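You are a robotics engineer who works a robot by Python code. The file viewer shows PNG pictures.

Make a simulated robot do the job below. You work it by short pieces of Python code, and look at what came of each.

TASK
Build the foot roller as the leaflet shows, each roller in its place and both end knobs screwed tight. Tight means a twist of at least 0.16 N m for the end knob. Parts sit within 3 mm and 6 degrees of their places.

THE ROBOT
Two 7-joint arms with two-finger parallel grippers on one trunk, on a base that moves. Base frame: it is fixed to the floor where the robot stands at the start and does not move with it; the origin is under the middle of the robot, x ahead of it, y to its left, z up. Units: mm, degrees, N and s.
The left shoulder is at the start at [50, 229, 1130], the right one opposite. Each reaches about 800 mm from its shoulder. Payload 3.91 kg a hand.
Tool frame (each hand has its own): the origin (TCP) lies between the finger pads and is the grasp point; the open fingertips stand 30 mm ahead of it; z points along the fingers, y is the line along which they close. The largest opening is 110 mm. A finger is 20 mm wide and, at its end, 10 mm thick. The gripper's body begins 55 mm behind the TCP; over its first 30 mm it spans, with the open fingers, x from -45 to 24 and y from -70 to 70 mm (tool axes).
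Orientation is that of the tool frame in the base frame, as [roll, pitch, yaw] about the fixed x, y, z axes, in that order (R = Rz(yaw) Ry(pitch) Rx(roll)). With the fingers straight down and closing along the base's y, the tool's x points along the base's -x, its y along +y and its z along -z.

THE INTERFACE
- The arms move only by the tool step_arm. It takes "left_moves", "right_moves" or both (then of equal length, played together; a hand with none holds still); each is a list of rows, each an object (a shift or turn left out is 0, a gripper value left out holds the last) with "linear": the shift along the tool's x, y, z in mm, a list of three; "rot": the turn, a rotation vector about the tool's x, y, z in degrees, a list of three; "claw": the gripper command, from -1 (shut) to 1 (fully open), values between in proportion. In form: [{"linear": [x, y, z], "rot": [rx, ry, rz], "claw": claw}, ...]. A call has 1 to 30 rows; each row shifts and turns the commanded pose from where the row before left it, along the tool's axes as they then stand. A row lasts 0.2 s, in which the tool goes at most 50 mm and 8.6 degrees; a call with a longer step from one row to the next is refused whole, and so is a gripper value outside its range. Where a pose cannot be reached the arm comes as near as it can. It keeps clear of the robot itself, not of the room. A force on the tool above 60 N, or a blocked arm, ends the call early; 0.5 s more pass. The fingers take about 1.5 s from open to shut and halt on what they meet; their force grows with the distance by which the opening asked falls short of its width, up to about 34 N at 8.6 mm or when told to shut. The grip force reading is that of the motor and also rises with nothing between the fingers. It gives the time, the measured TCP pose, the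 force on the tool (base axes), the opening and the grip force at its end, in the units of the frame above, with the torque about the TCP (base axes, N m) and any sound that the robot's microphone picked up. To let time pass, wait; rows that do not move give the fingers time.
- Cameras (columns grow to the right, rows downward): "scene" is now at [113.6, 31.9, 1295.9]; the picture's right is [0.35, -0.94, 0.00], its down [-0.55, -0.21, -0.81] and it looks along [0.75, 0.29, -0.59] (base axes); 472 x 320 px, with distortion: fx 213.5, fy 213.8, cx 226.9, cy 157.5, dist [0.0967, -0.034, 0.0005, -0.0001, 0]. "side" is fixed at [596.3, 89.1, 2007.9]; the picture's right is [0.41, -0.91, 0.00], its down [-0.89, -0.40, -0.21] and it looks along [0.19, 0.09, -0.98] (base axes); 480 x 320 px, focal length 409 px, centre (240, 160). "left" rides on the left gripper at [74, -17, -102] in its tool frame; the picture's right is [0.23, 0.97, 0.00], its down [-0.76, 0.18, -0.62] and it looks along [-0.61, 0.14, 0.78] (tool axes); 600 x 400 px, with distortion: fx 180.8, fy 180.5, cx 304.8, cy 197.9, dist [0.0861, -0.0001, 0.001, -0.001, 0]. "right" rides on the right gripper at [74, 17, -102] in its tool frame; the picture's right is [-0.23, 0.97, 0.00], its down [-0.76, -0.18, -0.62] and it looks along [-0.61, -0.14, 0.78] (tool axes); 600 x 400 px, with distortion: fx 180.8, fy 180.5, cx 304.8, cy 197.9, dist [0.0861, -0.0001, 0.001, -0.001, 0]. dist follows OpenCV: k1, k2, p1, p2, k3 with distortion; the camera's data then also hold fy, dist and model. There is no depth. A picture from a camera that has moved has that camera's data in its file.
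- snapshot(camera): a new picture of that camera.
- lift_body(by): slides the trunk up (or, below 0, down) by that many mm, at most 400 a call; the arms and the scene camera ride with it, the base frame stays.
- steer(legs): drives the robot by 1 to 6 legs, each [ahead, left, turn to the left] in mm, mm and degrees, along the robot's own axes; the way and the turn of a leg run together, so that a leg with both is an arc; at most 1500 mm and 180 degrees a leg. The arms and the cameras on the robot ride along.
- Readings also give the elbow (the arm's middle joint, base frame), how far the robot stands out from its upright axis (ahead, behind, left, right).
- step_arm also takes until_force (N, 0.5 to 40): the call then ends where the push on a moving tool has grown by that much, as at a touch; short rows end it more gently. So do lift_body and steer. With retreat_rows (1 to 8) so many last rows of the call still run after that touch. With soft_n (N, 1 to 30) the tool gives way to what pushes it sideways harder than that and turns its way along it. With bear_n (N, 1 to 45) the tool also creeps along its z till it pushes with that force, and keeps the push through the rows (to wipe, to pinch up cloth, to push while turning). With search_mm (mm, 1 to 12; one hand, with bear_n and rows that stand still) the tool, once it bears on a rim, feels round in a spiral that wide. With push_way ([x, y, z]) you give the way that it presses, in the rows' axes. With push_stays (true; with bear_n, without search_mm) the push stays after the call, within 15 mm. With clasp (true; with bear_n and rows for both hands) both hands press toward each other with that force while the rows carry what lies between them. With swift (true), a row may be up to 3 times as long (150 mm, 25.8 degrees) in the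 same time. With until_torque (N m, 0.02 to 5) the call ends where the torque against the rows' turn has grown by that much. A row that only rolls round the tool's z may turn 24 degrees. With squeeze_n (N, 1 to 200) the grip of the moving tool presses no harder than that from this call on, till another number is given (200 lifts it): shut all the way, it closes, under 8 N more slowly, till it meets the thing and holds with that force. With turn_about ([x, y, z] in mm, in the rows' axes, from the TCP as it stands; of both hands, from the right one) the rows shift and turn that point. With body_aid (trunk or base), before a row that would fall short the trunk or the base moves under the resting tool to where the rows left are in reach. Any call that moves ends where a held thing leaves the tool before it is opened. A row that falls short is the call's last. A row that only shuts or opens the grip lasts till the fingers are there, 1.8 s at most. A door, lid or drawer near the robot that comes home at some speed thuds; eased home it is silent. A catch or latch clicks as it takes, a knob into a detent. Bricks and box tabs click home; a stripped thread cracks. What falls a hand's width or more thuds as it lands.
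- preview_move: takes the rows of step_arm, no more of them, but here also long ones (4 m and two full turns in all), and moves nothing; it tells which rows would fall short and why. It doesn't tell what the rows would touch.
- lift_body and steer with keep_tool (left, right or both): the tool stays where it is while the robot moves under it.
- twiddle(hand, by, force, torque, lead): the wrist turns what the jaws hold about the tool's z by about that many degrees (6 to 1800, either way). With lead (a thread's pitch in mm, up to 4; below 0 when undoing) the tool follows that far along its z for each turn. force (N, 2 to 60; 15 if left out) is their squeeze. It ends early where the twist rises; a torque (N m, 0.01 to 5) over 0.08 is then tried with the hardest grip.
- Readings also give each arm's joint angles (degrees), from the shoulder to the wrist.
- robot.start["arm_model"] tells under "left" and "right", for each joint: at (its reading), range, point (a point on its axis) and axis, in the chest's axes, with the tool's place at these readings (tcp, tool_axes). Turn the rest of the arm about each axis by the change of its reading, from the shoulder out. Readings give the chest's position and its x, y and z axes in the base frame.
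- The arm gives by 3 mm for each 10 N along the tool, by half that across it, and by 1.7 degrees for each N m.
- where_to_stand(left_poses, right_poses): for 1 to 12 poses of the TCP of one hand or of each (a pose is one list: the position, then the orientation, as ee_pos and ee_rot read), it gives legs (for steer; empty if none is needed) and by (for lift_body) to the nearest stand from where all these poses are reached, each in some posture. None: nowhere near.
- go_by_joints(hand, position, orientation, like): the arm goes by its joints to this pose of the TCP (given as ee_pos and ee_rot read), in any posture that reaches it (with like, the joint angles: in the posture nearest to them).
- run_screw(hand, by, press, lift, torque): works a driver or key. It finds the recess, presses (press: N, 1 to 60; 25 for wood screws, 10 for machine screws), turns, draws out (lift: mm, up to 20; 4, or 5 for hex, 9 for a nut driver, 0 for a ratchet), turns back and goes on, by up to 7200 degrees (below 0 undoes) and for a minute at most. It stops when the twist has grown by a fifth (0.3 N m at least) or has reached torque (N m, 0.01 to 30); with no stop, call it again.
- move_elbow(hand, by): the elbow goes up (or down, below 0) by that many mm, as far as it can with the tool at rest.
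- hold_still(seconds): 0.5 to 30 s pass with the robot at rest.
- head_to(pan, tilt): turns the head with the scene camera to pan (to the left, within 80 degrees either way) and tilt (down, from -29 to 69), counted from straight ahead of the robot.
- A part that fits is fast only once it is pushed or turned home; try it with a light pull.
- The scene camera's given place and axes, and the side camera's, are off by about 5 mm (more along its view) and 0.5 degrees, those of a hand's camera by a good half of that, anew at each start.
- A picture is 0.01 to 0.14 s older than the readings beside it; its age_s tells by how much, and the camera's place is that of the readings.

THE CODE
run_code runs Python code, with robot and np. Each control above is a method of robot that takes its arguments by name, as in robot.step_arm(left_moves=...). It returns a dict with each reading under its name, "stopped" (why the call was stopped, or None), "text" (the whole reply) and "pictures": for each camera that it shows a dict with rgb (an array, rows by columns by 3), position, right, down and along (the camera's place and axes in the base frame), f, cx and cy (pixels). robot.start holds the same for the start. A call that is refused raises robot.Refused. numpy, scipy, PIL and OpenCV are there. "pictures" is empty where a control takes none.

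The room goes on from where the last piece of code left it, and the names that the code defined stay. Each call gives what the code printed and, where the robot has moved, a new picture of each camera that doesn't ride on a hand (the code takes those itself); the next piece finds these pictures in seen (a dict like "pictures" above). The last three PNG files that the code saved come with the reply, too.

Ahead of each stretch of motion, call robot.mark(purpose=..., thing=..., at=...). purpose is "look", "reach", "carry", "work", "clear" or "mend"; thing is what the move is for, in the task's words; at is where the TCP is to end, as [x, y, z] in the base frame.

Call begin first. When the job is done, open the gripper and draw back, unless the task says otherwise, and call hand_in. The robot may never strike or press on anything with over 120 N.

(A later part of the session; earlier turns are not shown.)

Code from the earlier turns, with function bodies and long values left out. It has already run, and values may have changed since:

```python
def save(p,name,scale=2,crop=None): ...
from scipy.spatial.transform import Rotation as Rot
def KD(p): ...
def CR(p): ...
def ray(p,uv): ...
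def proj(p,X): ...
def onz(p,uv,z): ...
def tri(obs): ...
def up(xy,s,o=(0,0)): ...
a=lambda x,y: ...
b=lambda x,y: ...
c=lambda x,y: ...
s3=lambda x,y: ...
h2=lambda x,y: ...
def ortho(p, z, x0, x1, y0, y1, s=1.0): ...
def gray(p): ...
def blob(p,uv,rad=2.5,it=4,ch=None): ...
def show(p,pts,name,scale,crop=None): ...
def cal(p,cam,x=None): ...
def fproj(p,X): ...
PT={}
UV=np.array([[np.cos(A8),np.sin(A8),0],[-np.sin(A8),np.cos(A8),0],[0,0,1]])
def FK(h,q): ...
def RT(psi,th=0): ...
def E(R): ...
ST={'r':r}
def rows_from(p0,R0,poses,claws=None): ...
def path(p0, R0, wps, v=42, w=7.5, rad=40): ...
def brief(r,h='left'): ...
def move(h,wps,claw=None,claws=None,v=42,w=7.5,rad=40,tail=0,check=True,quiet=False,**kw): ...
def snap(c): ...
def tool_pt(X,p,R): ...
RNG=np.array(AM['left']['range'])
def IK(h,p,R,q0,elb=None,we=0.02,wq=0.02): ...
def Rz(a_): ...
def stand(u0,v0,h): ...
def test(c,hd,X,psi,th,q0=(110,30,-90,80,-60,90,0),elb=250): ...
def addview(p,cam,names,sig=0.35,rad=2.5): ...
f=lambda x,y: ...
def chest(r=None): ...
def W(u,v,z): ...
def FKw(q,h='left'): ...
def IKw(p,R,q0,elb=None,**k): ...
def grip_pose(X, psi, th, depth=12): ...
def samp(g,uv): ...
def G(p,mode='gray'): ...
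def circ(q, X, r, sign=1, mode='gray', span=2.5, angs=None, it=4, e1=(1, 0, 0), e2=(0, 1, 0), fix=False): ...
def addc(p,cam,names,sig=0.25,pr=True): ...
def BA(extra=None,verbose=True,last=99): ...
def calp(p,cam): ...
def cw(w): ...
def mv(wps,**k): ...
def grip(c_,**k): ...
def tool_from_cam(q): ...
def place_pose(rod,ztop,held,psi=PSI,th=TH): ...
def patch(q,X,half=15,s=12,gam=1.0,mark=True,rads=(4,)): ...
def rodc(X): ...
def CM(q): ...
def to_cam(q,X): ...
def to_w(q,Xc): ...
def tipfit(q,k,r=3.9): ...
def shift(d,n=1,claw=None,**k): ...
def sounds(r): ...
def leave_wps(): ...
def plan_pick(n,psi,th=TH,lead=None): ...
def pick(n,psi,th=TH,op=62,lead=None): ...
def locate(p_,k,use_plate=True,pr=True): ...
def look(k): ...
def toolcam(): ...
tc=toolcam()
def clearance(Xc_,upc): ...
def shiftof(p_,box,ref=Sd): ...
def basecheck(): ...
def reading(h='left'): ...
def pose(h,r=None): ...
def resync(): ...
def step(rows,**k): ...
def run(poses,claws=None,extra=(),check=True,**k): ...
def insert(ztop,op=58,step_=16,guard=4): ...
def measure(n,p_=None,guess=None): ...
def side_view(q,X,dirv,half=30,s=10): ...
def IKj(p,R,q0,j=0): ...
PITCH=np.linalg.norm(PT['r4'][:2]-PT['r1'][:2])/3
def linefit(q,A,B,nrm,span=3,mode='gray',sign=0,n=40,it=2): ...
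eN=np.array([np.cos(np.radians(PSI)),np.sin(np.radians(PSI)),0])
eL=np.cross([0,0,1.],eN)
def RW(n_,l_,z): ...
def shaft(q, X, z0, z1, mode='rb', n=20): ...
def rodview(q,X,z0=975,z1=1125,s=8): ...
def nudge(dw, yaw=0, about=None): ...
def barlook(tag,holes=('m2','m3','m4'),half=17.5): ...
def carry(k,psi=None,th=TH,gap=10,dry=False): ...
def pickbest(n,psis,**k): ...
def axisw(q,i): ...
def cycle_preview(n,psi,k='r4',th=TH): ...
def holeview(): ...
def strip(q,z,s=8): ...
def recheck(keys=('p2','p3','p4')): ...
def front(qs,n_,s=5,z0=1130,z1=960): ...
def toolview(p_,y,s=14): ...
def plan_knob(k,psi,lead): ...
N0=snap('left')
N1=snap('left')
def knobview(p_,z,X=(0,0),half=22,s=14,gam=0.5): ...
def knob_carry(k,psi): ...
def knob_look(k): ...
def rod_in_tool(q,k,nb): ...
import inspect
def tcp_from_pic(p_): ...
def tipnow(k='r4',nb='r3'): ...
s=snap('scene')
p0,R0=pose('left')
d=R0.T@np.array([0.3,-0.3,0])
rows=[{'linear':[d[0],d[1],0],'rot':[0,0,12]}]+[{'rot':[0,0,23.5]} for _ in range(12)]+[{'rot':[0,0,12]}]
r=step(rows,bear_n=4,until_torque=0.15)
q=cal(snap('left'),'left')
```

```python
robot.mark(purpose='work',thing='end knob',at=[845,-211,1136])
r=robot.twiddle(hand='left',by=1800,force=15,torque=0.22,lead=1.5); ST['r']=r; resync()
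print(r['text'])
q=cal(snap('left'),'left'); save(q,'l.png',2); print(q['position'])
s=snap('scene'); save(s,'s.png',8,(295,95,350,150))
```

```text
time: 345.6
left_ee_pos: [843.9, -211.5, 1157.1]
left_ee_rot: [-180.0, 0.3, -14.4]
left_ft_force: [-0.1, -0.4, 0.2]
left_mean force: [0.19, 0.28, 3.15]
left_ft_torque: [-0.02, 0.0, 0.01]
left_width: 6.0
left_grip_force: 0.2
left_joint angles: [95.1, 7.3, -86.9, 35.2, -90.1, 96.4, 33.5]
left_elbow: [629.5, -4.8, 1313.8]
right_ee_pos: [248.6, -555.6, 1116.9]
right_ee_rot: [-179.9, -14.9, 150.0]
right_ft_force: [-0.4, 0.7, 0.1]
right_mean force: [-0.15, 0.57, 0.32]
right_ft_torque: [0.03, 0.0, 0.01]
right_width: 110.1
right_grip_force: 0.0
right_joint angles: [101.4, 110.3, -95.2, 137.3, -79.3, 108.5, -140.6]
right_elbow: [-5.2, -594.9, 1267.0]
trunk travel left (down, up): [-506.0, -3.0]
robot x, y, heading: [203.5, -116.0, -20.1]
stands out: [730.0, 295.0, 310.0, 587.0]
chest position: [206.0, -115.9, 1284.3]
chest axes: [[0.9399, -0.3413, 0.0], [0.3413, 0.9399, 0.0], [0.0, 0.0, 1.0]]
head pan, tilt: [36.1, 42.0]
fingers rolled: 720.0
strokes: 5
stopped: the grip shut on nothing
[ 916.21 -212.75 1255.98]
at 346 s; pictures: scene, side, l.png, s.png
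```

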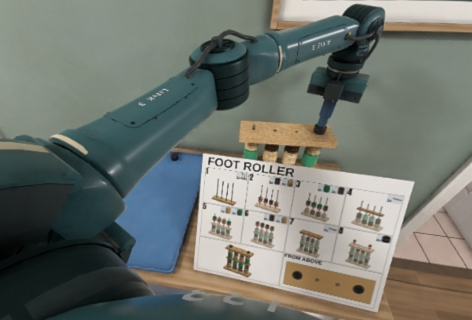

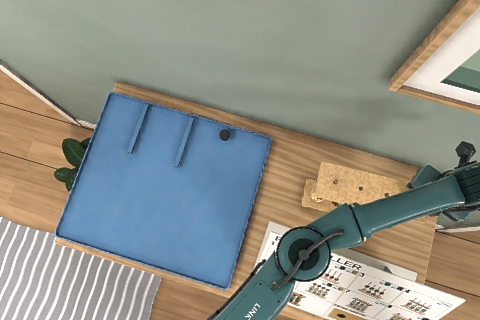

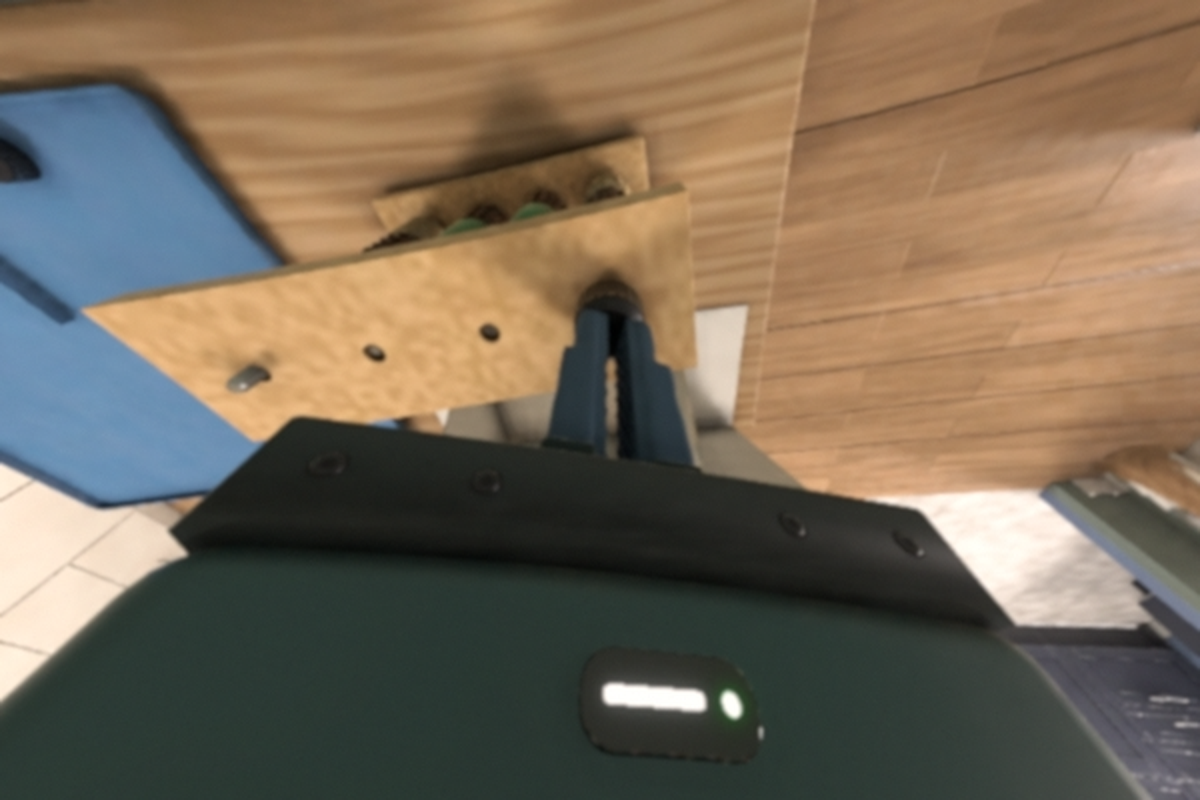

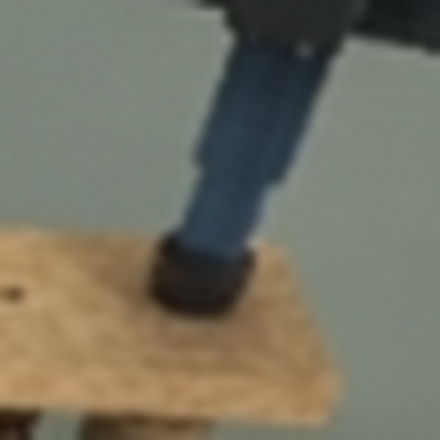

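```python
resync(); p0,R0=pose('left'); a0=np.degrees(np.arctan2(R0[1,0],R0[0,0])); print(p0,a0,E(R0),E(RT(a0,0)))
Rv=RT(a0,0); tgt=np.array([844.3,-211.4,1137.5])
fix=Rot.from_matrix(R0.T@Rv).as_rotvec(degrees=True); print(fix)
rows=[{'rot':fix.tolist(),'linear':(R0.T@np.array([tgt[0]-p0[0],tgt[1]-p0[1],1.0])).tolist(),'claw':cw(44)}]
rows+=[{'rot':[0,0,-21]} for _ in range(6)]
rows+=[{'linear':[0,0,dz]} for dz in (8,8,p0[2]+1-16-tgt[2])]
print(rows); print(robot.preview_move(left_moves=rows)['text'][:300])
```

```text
[ 843.9 -211.5 1157.1] -14.399999999999999 [180.0, 0.30000000000000676, -14.400000000000007] [180.0, 0.0, -14.399999999999995]
[-0.   0.3 -0. ]
[{'rot': [-7.030176915786532e-15, 0.30000000000000004, -1.6811748024836725e-15], 'linear': [0.35732334196214327, -0.19633427097879402, -1.00188466568174], 'claw': -0.19999999999999996}, {'rot': [0, 0, -21]}, {'rot': [0, 0, -21]}, {'rot': [0, 0, -21]}, {'rot': [0, 0, -21]}, {'rot': [0, 0, -21]}, {'rot': [0, 0, -21]}, {'linear': [0, 0, 8]}, {'linear': [0, 0, 8]}, {'linear': [0, 0, np.float64(4.599999999999909)]}]
every row is in reach
at 346 s; pictures: scene, side
```

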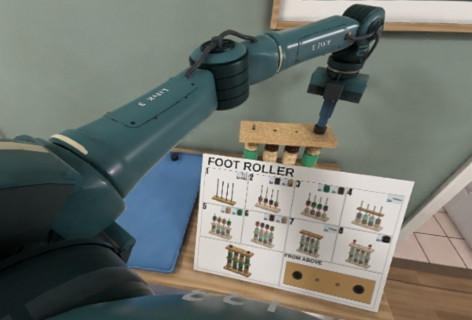

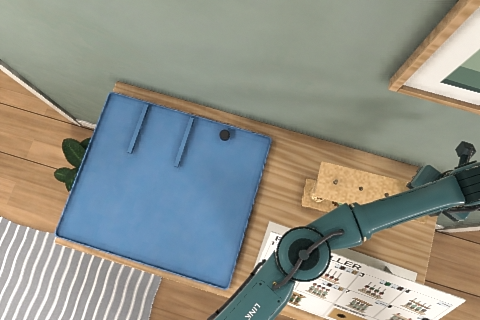

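```python
rows=[rows[0]]+[{'rot':[0,0,-21]} for _ in range(5)]+[{'linear':[0,0,float(dz)],'rot':[0,0,-7]} for dz in (8,8,4.6)]
robot.mark(purpose='mend',thing='end knob',at=tgt.tolist())
r=step(rows)
q=tipnow(); save(q,'l.png',5,(250,110,370,210)); save(knobview(q,15),'kv.png',1)
s=snap('scene'); save(s,'s.png',8,(295,95,350,150))
print(r['right_ee_pos'],r['chest position'])
```

```text
t 348.4 None [844.4, -211.4, 1138.6] [179.8, 0.1, 111.9] F [0.5, 0.6, 0.2] w 44.1 q [93, 8, -87, 37, -91, 94, 160] elbz 1305.5  | read-cmd [0.1 0.  1.1] [-0.02, -0.22, 0.3]
hole r3 [-1.51  0.58] 4.69 0.03 tip in tool [ 0.87 -1.01 25.08] cam [ 800.78 -150.45 1237.18]
[248.7, -555.6, 1117.0] [206.1, -115.8, 1284.4]
at 348 s; pictures: scene, side, l.png, kv.png, s.png
```

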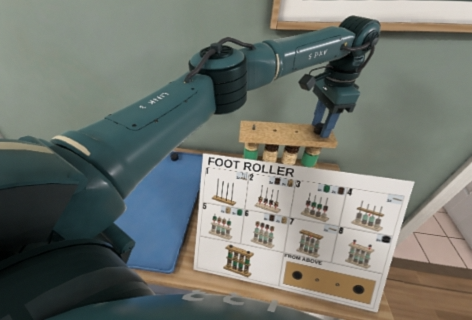

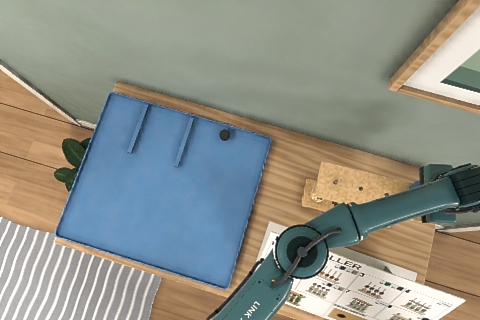

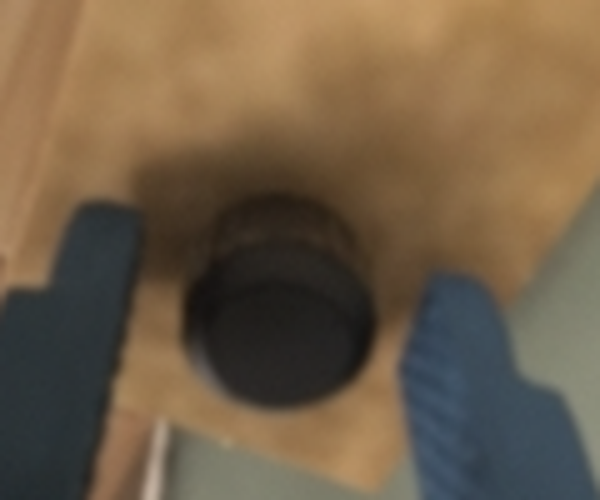

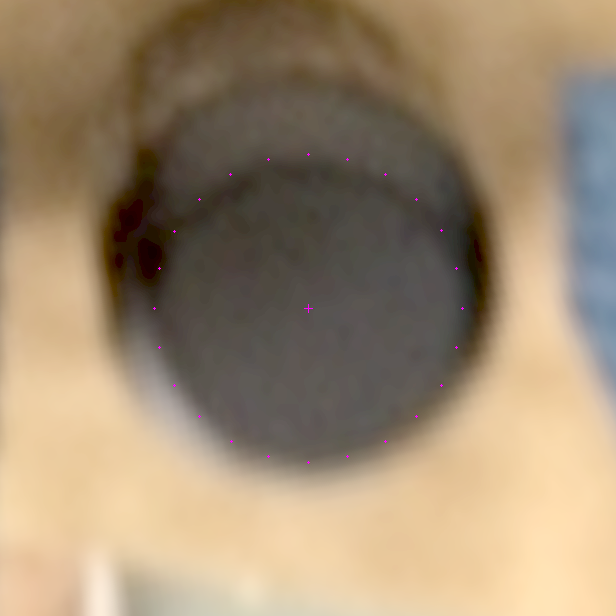

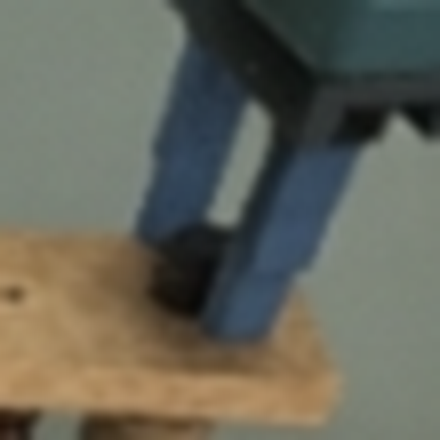

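```python
robot.mark(purpose='work',thing='end knob',at=[844.3,-211.6,1137])
rows=[{'linear':[-0.2,-0.5,0]},{'claw':-1},{'rot':[0,0,10]}]+[{'rot':[0,0,20]} for _ in range(15)]+[{'rot':[0,0,6]}]
print(robot.preview_move(left_moves=rows)['text'][:300])
r=step(rows,bear_n=3,until_torque=0.1,squeeze_n=18)
print(r['text'][:330]); print(r['text'][-400:])
q=cal(snap('left'),'left'); save(q,'l.png',5,(250,110,370,210)); save(knobview(q,15),'kv.png',1); print(q['position'])
s=snap('scene'); save(s,'s.png',8,(295,95,350,150))
```

```text
every row is in reach
t 353.9 None [844.3, -211.0, 1135.4] [179.7, 0.0, 155.3] F [2.6, 0.9, 2.4] w 28.9 q [93, 8, -88, 36, -90, 94, -156] elbz 1306.1 
time: 353.9
left_ee_pos: [844.3, -211.0, 1135.4]
left_ee_rot: [179.7, 0.0, 155.3]
left_ft_force: [2.6, 0.9, 2.4]
left_ft_torque: [0.0, 0.02, 0.02]
left_width: 28.9
left_grip_force: 17.2
left_joint angles: [93.4, 7.9, -88.0, 36.5, -90.3, 94.3, -156.2]
left_elbow: [631.8, -0.1, 1306.1]
right_ee_pos: [248.7, -555.5, 1117.0]
right_e
.4, -140.6]
right_elbow: [-5.2, -594.9, 1267.0]
left joints allow a turn about the tool's z of: [10.0, -320.0]
trunk travel left (down, up): [-506.0, -3.0]
robot x, y, heading: [203.5, -116.1, -20.1]
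stands out: [678.0, 295.0, 313.0, 587.0]
chest position: [206.1, -115.8, 1284.4]
chest axes: [[0.9399, -0.3414, -0.0001], [0.3414, 0.9399, -0.0001], [0.0001, 0.0001, 1.0]]
head pan, tilt: [36.1, 42.0]
[ 769.84 -196.04 1235.28]
at 355 s; pictures: scene, side, l.png, kv.png, s.png
```

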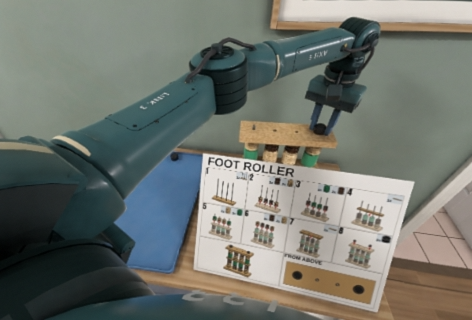

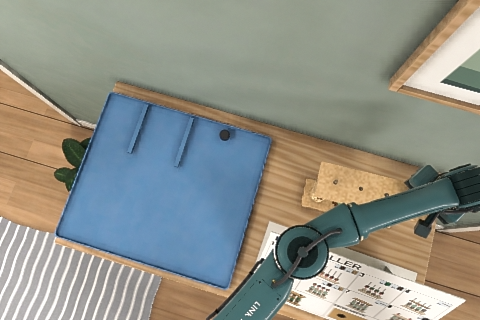

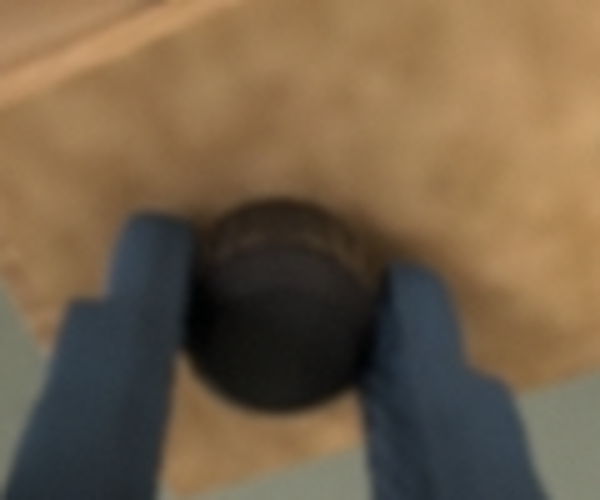

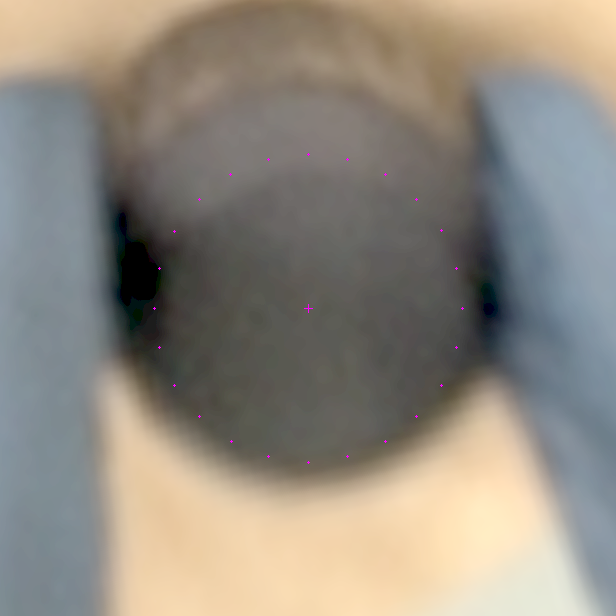

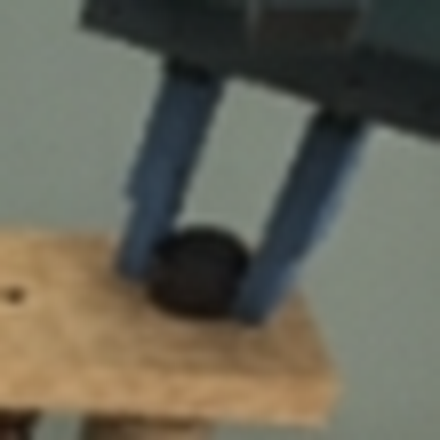

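```python
def back(target,ang=316,w=38):
    resync(); p0,R0=pose('left'); d=R0.T@(np.array(target,float)-p0); a0=np.degrees(np.arctan2(R0[1,0],R0[0,0]))
    fix=Rot.from_matrix(R0.T@RT(a0,0)).as_rotvec(degrees=True)
    n=int(np.ceil((ang-16)/23.5))
    rows=[{'claw':cw(w)},{'linear':d.tolist(),'rot':(fix*0.7+[0,0,-6]).tolist()}]+[{'rot':[0,0,-(ang-16)/n]} for _ in range(n)]+[{'rot':[0,0,-10]}]
    pv=robot.preview_move(left_moves=rows); assert 'every row is in reach' in pv['text'],pv['text']
    return step(rows)
robot.mark(purpose='work',thing='end knob',at=[844.5,-211.3,1136])
r=back([844.5,-211.3,1136.5])
q=tipnow(); save(knobview(q,15),'kv.png',1)
```

```text
t 358.5 None [843.6, -212.4, 1135.3] [179.9, 0.2, 112.1] F [-0.2, 0.5, -0.6] w 38.1 q [93, 8, -88, 37, -90, 94, 161] elbz 1303.2  | read-cmd [-0.9 -1.1 -1.2] [-0.23, -0.12, 0.8]
hole r3 [-1.76  1.75] 4.69 0.05 tip in tool [ 1.51 -0.75 22.68] cam [ 800.58 -149.75 1234.68]
at 358 s; pictures: scene, side, kv.png
```

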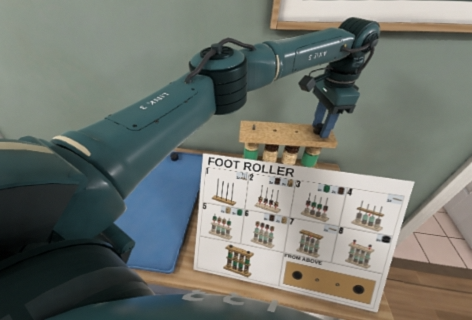

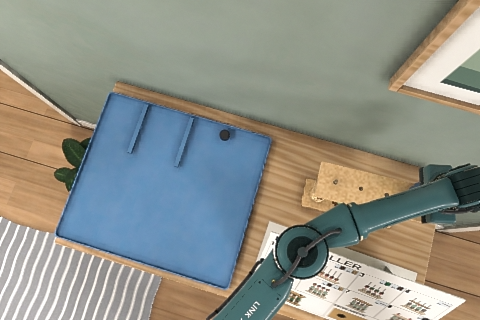

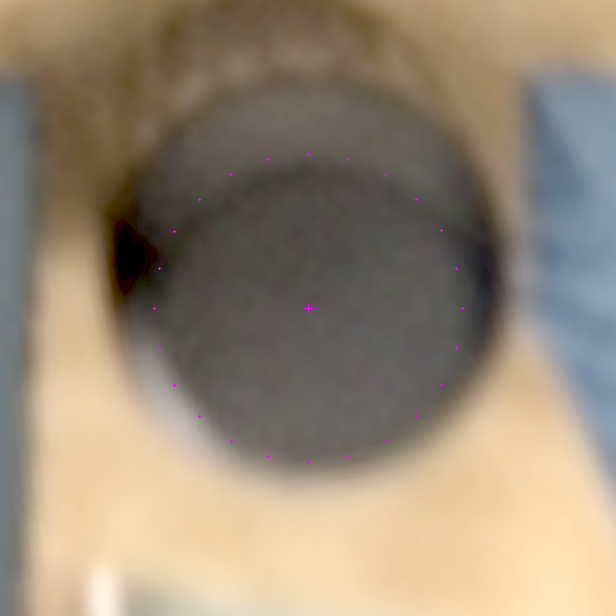

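```python
robot.mark(purpose='work',thing='end knob',at=[844,-211.8,1134.5])
rows=[{'claw':-1},{'rot':[0,0,6]}]+[{'rot':[0,0,11.3],'linear':[0,0,0.06]} for _ in range(27)]
print(robot.preview_move(left_moves=rows)['text'][:300])
r=step(rows,until_torque=0.1,squeeze_n=18)
print(r['text'][:330]); print(r['text'][-400:])
q=cal(snap('left'),'left'); save(q,'l.png',2); print(q['position'])
```

```text
every row is in reach
t 361.4 stopped in row 10 (left hand): the torque grew by the amount asked; the commanded pose is now the measured one [843.9, -210.0, 1135.5] [-179.9, 0.2, 32.0] F [-1.9, 1.5, -0.9] w 28.5 q [93, 8, -88, 36, -90, 94, 80] elbz 1303.2 
time: 361.4
left_ee_pos: [843.9, -210.0, 1135.5]
left_ee_rot: [-179.9, 0.2, 32.0]
left_ft_force: [-1.9, 1.5, -0.9]
left_ft_torque: [0.05, -0.05, -0.05]
left_width: 28.5
left_grip_force: 15.2
left_joint angles: [93.3, 7.9, -87.8, 36.3, -90.0, 94.3, 80.4]
left_elbow: [629.2, -3.1, 1303.2]
right_ee_pos: [247.7, -554.5, 1118.9]
righ
.0]
trunk travel left (down, up): [-505.0, -2.0]
robot x, y, heading: [203.5, -116.1, -20.1]
stands out: [690.0, 295.0, 313.0, 587.0]
chest position: [205.8, -115.8, 1284.4]
chest axes: [[0.9399, -0.3414, 0.0003], [0.3414, 0.9399, 0.0], [-0.0002, 0.0001, 1.0]]
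head pan, tilt: [36.1, 42.0]
stopped in row 10 (left hand): the torque grew by the amount asked; the commanded pose is now the measured one
[ 894.72 -158.22 1235.89]
at 361 s; pictures: scene, side, l.png
```

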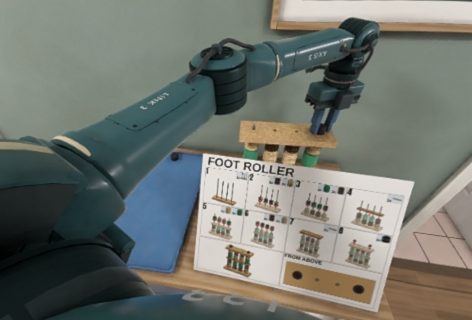

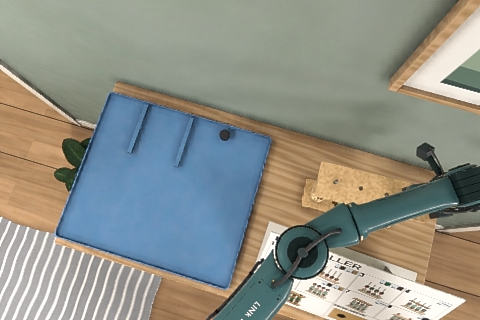

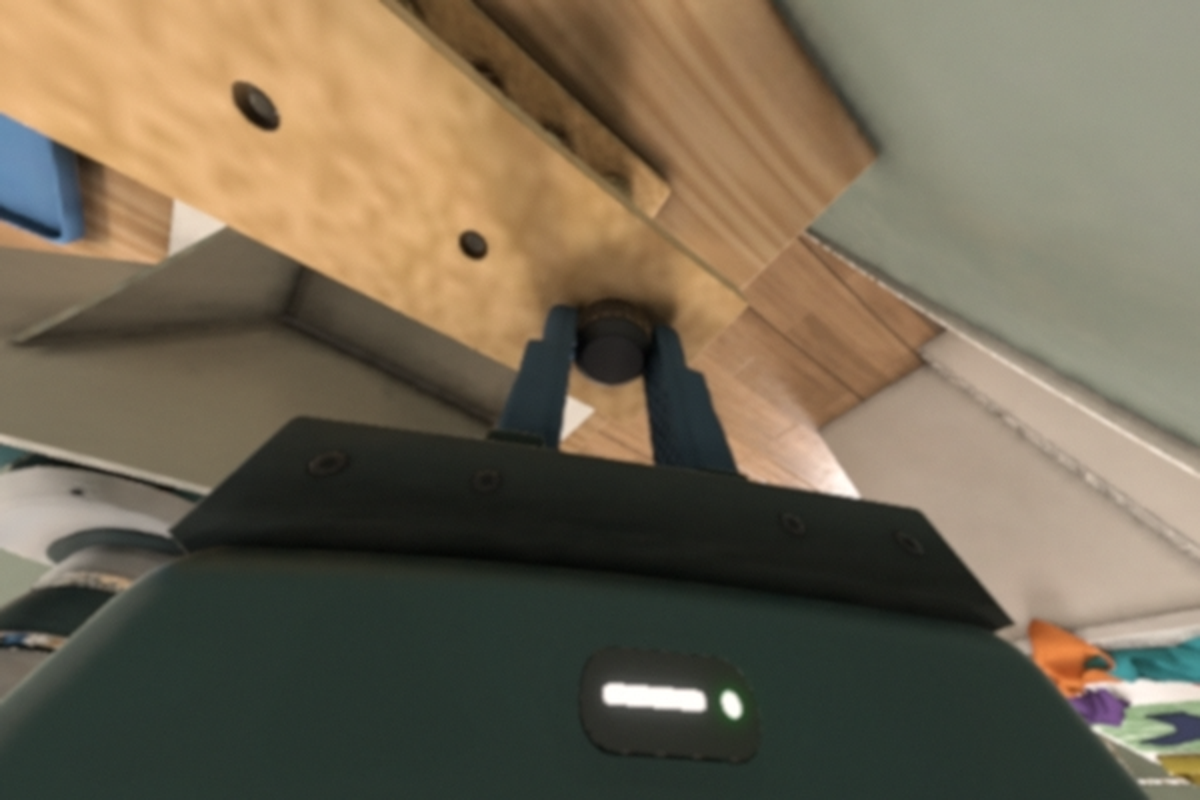

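```python
robot.mark(purpose='work',thing='end knob',at=[843.9,-210.3,1135])
rows=[{'claw':-1,'linear':[0,0,0.4]},{}]+[{'rot':[0,0,3.5]} for _ in range(28)]
r=step(rows,until_torque=0.25,squeeze_n=200)
print(r['text'][:330]); print(r['text'][-400:])
q=cal(snap('left'),'left'); save(q,'l.png',2); print(q['position'])
```

```text
t 363.8 stopped in row 7 (left hand): the torque grew by the amount asked; the commanded pose is now the measured one [845.0, -210.4, 1136.0] [180.0, 0.4, 18.9] F [-2.0, 1.2, 0.2] w 28.2 q [93, 8, -88, 36, -90, 94, 67] elbz 1304.6 
time: 363.8
left_ee_pos: [845.0, -210.4, 1136.0]
left_ee_rot: [180.0, 0.4, 18.9]
left_ft_force: [-2.0, 1.2, 0.2]
left_ft_torque: [-0.03, -0.05, -0.2]
left_width: 28.2
left_grip_force: 33.3
left_joint angles: [93.3, 7.7, -87.7, 35.6, -89.9, 94.4, 66.8]
left_elbow: [631.0, -0.9, 1304.6]
right_ee_pos: [247.8, -554.4, 1118.9]
right_

trunk travel left (down, up): [-505.0, -2.0]
robot x, y, heading: [203.5, -116.1, -20.1]
stands out: [702.0, 295.0, 312.0, 587.0]
chest position: [205.9, -115.7, 1284.5]
chest axes: [[0.9399, -0.3415, 0.0002], [0.3415, 0.9399, -0.0001], [-0.0001, 0.0002, 1.0]]
head pan, tilt: [36.1, 42.0]
stopped in row 7 (left hand): the torque grew by the amount asked; the commanded pose is now the measured one
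[ 906.59 -170.61 1234.79]
at 364 s; pictures: scene, side, l.png
```

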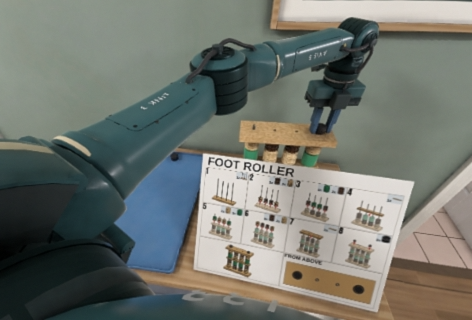

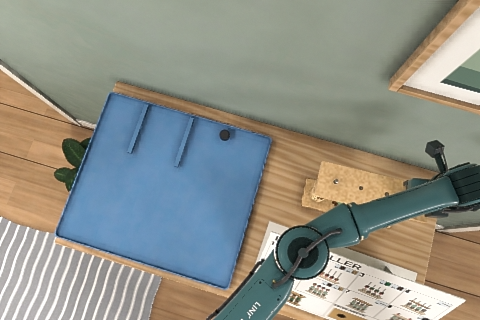

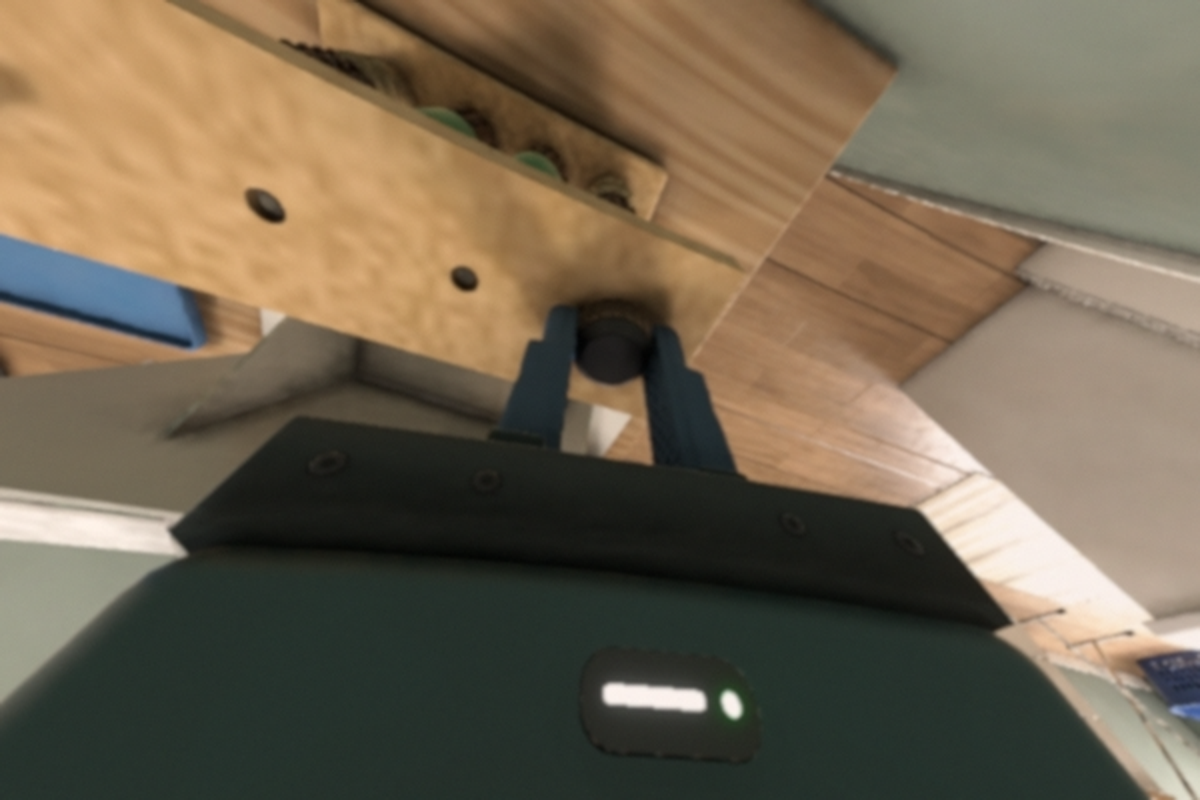

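```python
r=step([{'rot':[0,0,1.5]},{'rot':[0,0,1.5]},{},{}])
print(r['text'][:300])
```

```text
t 364.6 None [845.4, -210.3, 1136.1] [-180.0, 0.5, 17.0] F [-1.7, 1.3, -5.2] w 28.2 q [93, 8, -88, 36, -90, 94, 65] elbz 1305.0  | read-cmd [0.4 0.1 0.1] [-0.01, 0.1, 1.1]
time: 364.6
left_ee_pos: [845.4, -210.3, 1136.1]
left_ee_rot: [-180.0, 0.5, 17.0]
left_ft_force: [-1.7, 1.3, -5.2]
left_mean force: [-1.26, 0.4, -5.65]
left_ft_torque: [-0.02, -0.02, 0.27]
left_width: 28.2
left_grip_force: 33.3
left_joint angles: [93.3, 7.8, -87.7, 35.8, -89.9, 94.4, 65.0]
left_elbo
at 365 s; pictures: scene, side
```

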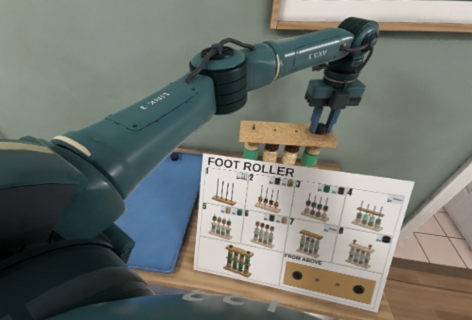

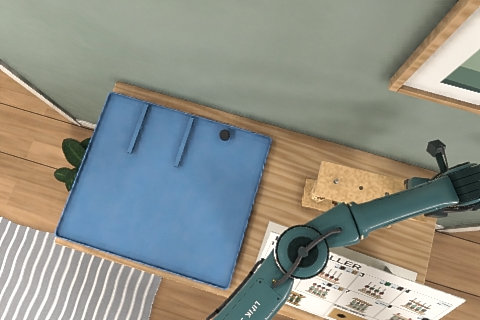

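```python
q=cal(snap('left'),'left')
for k in ('r2','r3'):
    Xn,r_,e=circ(q,np.r_[PT[k][:2],1101],4.6,span=2.5); print(k,(Xn-PT[k])[:2],r_,e)
print({k:(PT[k],UV@PT[k]) for k in ('K1','K2')})
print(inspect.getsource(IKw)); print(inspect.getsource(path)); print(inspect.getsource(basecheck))
sd=cal(snap('side'),'side'); save(sd,'sd.png',6,(180,100,300,180))
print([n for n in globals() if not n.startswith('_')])
```

```text
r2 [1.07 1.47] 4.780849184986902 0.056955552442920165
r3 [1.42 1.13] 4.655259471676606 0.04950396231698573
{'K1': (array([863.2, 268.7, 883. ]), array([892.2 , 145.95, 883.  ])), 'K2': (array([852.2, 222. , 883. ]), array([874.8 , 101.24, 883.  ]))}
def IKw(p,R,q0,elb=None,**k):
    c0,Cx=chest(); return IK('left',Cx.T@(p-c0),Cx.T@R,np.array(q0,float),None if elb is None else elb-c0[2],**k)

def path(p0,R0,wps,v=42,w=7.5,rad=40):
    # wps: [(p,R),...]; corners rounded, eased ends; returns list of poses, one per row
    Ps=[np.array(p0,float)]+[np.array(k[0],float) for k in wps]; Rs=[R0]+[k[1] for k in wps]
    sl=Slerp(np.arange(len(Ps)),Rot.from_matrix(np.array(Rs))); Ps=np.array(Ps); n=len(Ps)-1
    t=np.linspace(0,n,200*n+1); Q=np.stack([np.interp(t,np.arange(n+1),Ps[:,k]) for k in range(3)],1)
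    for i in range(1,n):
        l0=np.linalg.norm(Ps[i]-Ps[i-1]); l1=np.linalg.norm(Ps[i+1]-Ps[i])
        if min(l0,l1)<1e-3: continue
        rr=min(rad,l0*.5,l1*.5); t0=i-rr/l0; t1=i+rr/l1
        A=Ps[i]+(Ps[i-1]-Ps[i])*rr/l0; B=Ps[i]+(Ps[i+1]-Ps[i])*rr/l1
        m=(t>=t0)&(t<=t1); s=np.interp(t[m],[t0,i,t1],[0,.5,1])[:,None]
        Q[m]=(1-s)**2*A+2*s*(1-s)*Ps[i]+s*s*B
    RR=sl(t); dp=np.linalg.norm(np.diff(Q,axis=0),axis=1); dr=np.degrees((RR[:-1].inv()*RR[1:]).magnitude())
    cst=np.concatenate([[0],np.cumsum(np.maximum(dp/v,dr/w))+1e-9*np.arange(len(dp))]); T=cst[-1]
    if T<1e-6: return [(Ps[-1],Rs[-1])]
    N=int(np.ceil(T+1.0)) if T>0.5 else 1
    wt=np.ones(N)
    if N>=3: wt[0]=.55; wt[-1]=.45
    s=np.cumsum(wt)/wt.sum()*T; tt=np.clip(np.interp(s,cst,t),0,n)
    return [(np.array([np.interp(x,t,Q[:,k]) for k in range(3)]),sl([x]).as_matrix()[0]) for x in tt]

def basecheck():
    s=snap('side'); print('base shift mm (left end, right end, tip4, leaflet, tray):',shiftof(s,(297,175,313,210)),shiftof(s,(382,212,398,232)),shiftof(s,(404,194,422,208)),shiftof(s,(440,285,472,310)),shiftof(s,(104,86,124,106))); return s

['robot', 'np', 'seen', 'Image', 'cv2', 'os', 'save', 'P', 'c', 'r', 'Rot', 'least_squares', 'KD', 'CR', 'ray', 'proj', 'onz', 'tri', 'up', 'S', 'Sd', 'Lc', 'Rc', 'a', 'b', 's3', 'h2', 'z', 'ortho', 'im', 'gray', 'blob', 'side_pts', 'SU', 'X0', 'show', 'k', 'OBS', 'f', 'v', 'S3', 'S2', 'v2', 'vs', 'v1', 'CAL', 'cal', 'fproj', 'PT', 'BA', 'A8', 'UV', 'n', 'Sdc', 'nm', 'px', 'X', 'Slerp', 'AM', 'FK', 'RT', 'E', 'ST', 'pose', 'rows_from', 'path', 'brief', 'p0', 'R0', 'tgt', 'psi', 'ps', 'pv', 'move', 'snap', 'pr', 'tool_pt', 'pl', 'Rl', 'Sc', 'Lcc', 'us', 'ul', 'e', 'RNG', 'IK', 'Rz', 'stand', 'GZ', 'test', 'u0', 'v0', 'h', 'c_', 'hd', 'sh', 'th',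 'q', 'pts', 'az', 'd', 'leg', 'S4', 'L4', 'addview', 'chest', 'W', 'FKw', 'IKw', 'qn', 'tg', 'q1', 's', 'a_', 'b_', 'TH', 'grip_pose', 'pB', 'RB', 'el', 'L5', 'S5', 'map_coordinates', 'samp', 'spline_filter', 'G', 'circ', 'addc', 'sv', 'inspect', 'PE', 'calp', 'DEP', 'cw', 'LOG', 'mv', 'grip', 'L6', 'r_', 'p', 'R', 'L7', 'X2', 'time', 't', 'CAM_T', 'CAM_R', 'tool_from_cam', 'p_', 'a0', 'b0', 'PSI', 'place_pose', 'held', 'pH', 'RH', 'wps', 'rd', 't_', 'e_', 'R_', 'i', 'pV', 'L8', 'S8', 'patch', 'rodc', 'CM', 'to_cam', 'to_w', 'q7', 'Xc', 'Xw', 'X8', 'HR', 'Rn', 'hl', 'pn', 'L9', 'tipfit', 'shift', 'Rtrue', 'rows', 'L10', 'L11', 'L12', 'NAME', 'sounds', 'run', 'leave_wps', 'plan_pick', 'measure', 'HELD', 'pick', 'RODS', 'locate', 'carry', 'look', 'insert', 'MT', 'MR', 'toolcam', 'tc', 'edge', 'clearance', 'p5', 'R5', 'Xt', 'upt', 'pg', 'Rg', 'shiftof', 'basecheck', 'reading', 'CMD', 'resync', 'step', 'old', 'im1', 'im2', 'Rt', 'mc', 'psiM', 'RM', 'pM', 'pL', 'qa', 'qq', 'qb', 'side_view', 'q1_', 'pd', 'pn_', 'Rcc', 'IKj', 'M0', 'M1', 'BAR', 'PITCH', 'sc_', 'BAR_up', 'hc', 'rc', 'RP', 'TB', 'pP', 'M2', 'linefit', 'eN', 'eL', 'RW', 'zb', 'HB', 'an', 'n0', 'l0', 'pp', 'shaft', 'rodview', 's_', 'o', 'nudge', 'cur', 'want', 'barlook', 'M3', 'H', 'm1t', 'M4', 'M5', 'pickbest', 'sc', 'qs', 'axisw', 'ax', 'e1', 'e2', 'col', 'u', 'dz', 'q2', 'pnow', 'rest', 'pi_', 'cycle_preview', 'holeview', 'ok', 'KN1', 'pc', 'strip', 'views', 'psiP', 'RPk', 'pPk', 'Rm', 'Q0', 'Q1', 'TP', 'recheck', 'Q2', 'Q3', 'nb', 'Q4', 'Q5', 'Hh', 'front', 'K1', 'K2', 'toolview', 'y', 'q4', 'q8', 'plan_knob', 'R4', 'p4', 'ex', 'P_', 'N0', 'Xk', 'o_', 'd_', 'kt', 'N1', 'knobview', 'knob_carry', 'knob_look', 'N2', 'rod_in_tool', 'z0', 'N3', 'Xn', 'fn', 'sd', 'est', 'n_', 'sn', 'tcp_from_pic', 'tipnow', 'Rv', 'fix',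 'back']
at 365 s; pictures: sd.png
```

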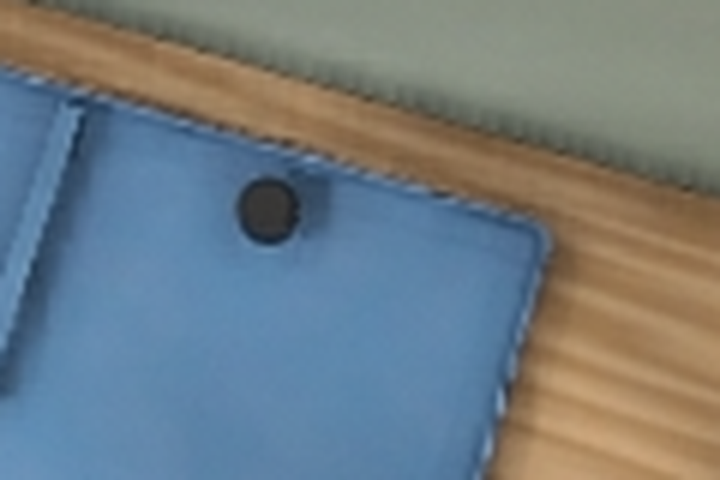

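```python
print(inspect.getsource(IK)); print(RNG)
PT['K1']=np.array([863.7,268.8,883.3])
for px in [(205,119.7),(225,124.5),(250,131.5)]:
    print('rim',[np.round(UV@onz(sd,px,z),0) for z in (868,874)] )
for px in [(215,110),(250,119.5)]: print('table edge',np.round(UV@onz(sd,px,862),0))
print('knob',UV@onz(sd,(224.6,135),883))
q0=ST['r']['left_joint angles']
for psi in (98,175,188,200):
    for seed in ([120,20,-90,40,-90,90,150],[120,20,-90,40,-90,90,-150]):
        for elb in (None,1040,1080,1120):
            try:
                out=IKw(PT['K1']+[0,0,15],RT(psi,0),seed,elb); print(psi,seed[-1],elb,[np.round(o,1) for o in out])
            except Exception as ex: print(ex)
```

```text
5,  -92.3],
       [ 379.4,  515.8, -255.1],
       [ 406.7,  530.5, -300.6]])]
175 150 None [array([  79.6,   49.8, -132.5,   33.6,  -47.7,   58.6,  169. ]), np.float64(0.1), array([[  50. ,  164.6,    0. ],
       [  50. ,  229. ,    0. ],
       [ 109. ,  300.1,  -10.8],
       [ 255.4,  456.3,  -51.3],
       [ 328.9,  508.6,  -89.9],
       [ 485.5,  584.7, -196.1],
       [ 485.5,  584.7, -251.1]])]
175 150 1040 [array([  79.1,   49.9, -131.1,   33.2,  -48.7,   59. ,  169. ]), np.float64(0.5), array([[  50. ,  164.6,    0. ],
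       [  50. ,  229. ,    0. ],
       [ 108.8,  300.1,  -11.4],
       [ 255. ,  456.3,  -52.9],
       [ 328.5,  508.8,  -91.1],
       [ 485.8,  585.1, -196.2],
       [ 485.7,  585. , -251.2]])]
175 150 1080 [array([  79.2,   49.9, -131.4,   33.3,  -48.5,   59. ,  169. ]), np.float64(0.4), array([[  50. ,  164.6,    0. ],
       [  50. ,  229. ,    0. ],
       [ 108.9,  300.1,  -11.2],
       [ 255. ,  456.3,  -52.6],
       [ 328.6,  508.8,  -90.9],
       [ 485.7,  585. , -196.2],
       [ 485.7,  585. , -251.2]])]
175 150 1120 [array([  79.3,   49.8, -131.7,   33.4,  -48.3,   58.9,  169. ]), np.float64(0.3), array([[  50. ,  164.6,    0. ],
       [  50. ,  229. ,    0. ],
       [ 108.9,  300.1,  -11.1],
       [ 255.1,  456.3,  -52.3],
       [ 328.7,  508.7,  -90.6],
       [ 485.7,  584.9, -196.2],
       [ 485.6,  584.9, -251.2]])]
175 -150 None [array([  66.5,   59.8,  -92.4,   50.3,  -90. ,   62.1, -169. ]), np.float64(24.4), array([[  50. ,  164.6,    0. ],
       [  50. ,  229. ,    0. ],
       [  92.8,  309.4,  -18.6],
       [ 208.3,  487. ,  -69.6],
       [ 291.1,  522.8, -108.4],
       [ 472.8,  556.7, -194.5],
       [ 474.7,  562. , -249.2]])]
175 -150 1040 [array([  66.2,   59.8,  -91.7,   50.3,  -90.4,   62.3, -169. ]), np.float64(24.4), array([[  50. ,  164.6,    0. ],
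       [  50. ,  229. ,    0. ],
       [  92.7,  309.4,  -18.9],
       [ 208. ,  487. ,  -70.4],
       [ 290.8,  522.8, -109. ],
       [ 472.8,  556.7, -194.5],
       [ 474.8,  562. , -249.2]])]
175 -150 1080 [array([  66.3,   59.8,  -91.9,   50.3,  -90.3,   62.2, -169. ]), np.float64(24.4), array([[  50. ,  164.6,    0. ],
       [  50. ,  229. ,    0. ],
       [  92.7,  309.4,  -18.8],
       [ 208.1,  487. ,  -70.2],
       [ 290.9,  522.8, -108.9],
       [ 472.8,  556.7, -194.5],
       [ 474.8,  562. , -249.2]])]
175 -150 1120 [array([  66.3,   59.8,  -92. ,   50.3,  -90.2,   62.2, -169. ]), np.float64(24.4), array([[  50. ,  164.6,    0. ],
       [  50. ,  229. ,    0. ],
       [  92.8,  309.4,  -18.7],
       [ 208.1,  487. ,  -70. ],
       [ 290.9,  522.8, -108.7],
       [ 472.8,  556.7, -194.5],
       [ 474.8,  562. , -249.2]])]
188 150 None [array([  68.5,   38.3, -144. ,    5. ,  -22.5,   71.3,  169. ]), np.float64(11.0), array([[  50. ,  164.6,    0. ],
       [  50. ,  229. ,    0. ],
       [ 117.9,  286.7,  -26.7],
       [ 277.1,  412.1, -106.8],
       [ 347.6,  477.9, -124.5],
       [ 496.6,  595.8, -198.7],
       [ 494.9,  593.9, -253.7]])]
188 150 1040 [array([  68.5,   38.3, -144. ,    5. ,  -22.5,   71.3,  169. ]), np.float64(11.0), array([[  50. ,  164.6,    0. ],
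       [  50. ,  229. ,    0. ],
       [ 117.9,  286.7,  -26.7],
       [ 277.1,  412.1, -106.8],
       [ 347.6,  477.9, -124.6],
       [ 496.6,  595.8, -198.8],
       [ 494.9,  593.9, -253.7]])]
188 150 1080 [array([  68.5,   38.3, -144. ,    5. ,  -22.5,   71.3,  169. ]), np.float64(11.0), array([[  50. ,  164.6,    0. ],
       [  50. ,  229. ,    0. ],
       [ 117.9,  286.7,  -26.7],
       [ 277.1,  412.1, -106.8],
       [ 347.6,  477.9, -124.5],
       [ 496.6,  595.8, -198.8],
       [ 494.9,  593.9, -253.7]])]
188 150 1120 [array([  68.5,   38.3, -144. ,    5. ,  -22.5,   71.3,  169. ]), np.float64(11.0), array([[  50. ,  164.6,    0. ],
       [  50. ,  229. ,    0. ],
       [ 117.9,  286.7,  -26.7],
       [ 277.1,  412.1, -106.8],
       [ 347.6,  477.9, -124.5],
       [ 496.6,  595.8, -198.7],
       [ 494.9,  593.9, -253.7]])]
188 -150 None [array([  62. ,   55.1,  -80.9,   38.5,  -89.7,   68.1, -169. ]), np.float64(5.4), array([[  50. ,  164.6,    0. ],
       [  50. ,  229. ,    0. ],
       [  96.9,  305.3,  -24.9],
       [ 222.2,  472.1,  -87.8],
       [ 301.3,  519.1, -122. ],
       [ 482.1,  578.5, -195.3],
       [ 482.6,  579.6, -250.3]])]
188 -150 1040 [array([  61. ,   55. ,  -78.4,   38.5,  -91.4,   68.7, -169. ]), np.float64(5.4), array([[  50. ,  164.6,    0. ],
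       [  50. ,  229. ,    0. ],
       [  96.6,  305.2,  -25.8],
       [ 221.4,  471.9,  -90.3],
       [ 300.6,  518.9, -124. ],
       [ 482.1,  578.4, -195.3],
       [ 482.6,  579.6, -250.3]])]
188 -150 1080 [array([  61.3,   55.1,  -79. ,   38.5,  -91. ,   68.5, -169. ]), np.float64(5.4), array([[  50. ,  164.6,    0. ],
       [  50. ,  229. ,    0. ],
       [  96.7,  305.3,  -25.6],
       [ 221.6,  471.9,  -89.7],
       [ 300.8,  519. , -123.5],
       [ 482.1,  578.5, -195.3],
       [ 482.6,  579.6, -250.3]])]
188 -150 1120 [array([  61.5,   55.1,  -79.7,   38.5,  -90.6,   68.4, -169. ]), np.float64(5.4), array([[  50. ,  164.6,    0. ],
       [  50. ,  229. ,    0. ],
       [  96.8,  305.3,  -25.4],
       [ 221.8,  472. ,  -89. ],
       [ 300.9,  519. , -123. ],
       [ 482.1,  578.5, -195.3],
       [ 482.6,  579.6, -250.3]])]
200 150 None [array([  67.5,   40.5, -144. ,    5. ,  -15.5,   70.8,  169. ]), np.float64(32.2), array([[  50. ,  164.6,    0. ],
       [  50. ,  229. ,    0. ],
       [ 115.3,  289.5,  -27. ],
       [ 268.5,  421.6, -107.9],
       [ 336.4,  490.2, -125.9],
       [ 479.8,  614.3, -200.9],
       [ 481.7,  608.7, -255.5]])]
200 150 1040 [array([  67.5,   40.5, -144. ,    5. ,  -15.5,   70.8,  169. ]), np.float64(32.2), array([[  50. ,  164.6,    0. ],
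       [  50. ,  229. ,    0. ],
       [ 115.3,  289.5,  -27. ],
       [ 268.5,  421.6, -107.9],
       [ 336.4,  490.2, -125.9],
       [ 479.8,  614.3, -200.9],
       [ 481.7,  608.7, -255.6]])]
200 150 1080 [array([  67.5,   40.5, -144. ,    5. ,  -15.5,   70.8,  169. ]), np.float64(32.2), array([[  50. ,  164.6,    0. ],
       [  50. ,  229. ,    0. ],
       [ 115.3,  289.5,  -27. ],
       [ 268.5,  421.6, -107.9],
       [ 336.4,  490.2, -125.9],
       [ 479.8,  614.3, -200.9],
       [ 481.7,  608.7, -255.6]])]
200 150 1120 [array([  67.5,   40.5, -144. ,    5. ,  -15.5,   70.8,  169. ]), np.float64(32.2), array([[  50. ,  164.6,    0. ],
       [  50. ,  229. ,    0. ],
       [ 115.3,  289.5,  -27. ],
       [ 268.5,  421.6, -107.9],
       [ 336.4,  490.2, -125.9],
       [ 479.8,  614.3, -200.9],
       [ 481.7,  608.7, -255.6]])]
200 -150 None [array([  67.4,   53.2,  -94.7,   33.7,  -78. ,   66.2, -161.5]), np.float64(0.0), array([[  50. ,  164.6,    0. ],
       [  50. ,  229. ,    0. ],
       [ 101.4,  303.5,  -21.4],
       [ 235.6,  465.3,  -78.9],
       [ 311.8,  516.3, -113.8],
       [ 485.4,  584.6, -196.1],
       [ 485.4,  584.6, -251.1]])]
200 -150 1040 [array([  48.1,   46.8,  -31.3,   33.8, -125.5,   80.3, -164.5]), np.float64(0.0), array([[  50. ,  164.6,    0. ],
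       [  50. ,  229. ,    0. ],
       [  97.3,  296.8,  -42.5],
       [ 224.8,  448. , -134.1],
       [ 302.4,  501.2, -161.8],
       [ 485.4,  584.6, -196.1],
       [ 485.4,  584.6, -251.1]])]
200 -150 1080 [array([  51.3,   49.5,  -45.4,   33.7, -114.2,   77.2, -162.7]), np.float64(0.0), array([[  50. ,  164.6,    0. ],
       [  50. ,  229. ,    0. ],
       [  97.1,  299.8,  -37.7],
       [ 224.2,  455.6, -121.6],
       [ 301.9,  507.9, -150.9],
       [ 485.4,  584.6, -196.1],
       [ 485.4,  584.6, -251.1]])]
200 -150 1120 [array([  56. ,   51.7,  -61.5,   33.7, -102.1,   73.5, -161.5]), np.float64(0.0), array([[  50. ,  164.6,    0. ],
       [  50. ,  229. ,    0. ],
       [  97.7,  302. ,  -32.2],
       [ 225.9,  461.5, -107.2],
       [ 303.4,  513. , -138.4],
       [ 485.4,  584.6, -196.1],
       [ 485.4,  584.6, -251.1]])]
at 365 s; pictures: none, as the robot has not moved
```

```python
print(np.round(RNG,0).tolist() if not isinstance(RNG,dict) else RNG)
for px in [(205,121.8),(232,126.5),(255,133)]:
    print('rim',[np.round(UV@onz(sd,px,z),0) for z in (868,874)] )
for px in [(215,109),(250,119)]: print('table edge',np.round(UV@onz(sd,px,862),0))
print('knob',UV@onz(sd,(224.6,135),883))
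t_=dict(tc)
for px in [(86,265),(506,312),(150,209),(459,255),(94,277),(498,316)]:
    d=ray(t_,px); o=np.array(tc['position']); 
    print(px,[np.round(o+d*(z-o[2])/d[2],1) for z in (-55,)], np.round(o+d*(24-o[0])/d[0],1))
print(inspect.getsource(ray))
L=cal(snap('left'),'left')
for px in [(417,87),(517,121),(446,32),(405,0)]:
    print(px,np.round(UV@onz(L,px,0)),np.round(UV@onz(L,px,862)))
save(N0 if isinstance(N0,dict) else L,'n0.png',2); save(N1 if isinstance(N1,dict) else L,'n1.png',2)
```

```text
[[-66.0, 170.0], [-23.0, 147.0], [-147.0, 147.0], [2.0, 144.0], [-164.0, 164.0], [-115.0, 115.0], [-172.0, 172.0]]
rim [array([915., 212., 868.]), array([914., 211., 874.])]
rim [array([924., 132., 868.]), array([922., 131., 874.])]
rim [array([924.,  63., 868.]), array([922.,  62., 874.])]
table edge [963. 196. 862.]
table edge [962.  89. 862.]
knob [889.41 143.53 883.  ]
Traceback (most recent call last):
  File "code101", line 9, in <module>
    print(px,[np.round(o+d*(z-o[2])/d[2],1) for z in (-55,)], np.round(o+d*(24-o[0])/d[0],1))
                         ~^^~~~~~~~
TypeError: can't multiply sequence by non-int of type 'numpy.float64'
at 365 s; pictures: none, as the robot has not moved
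```

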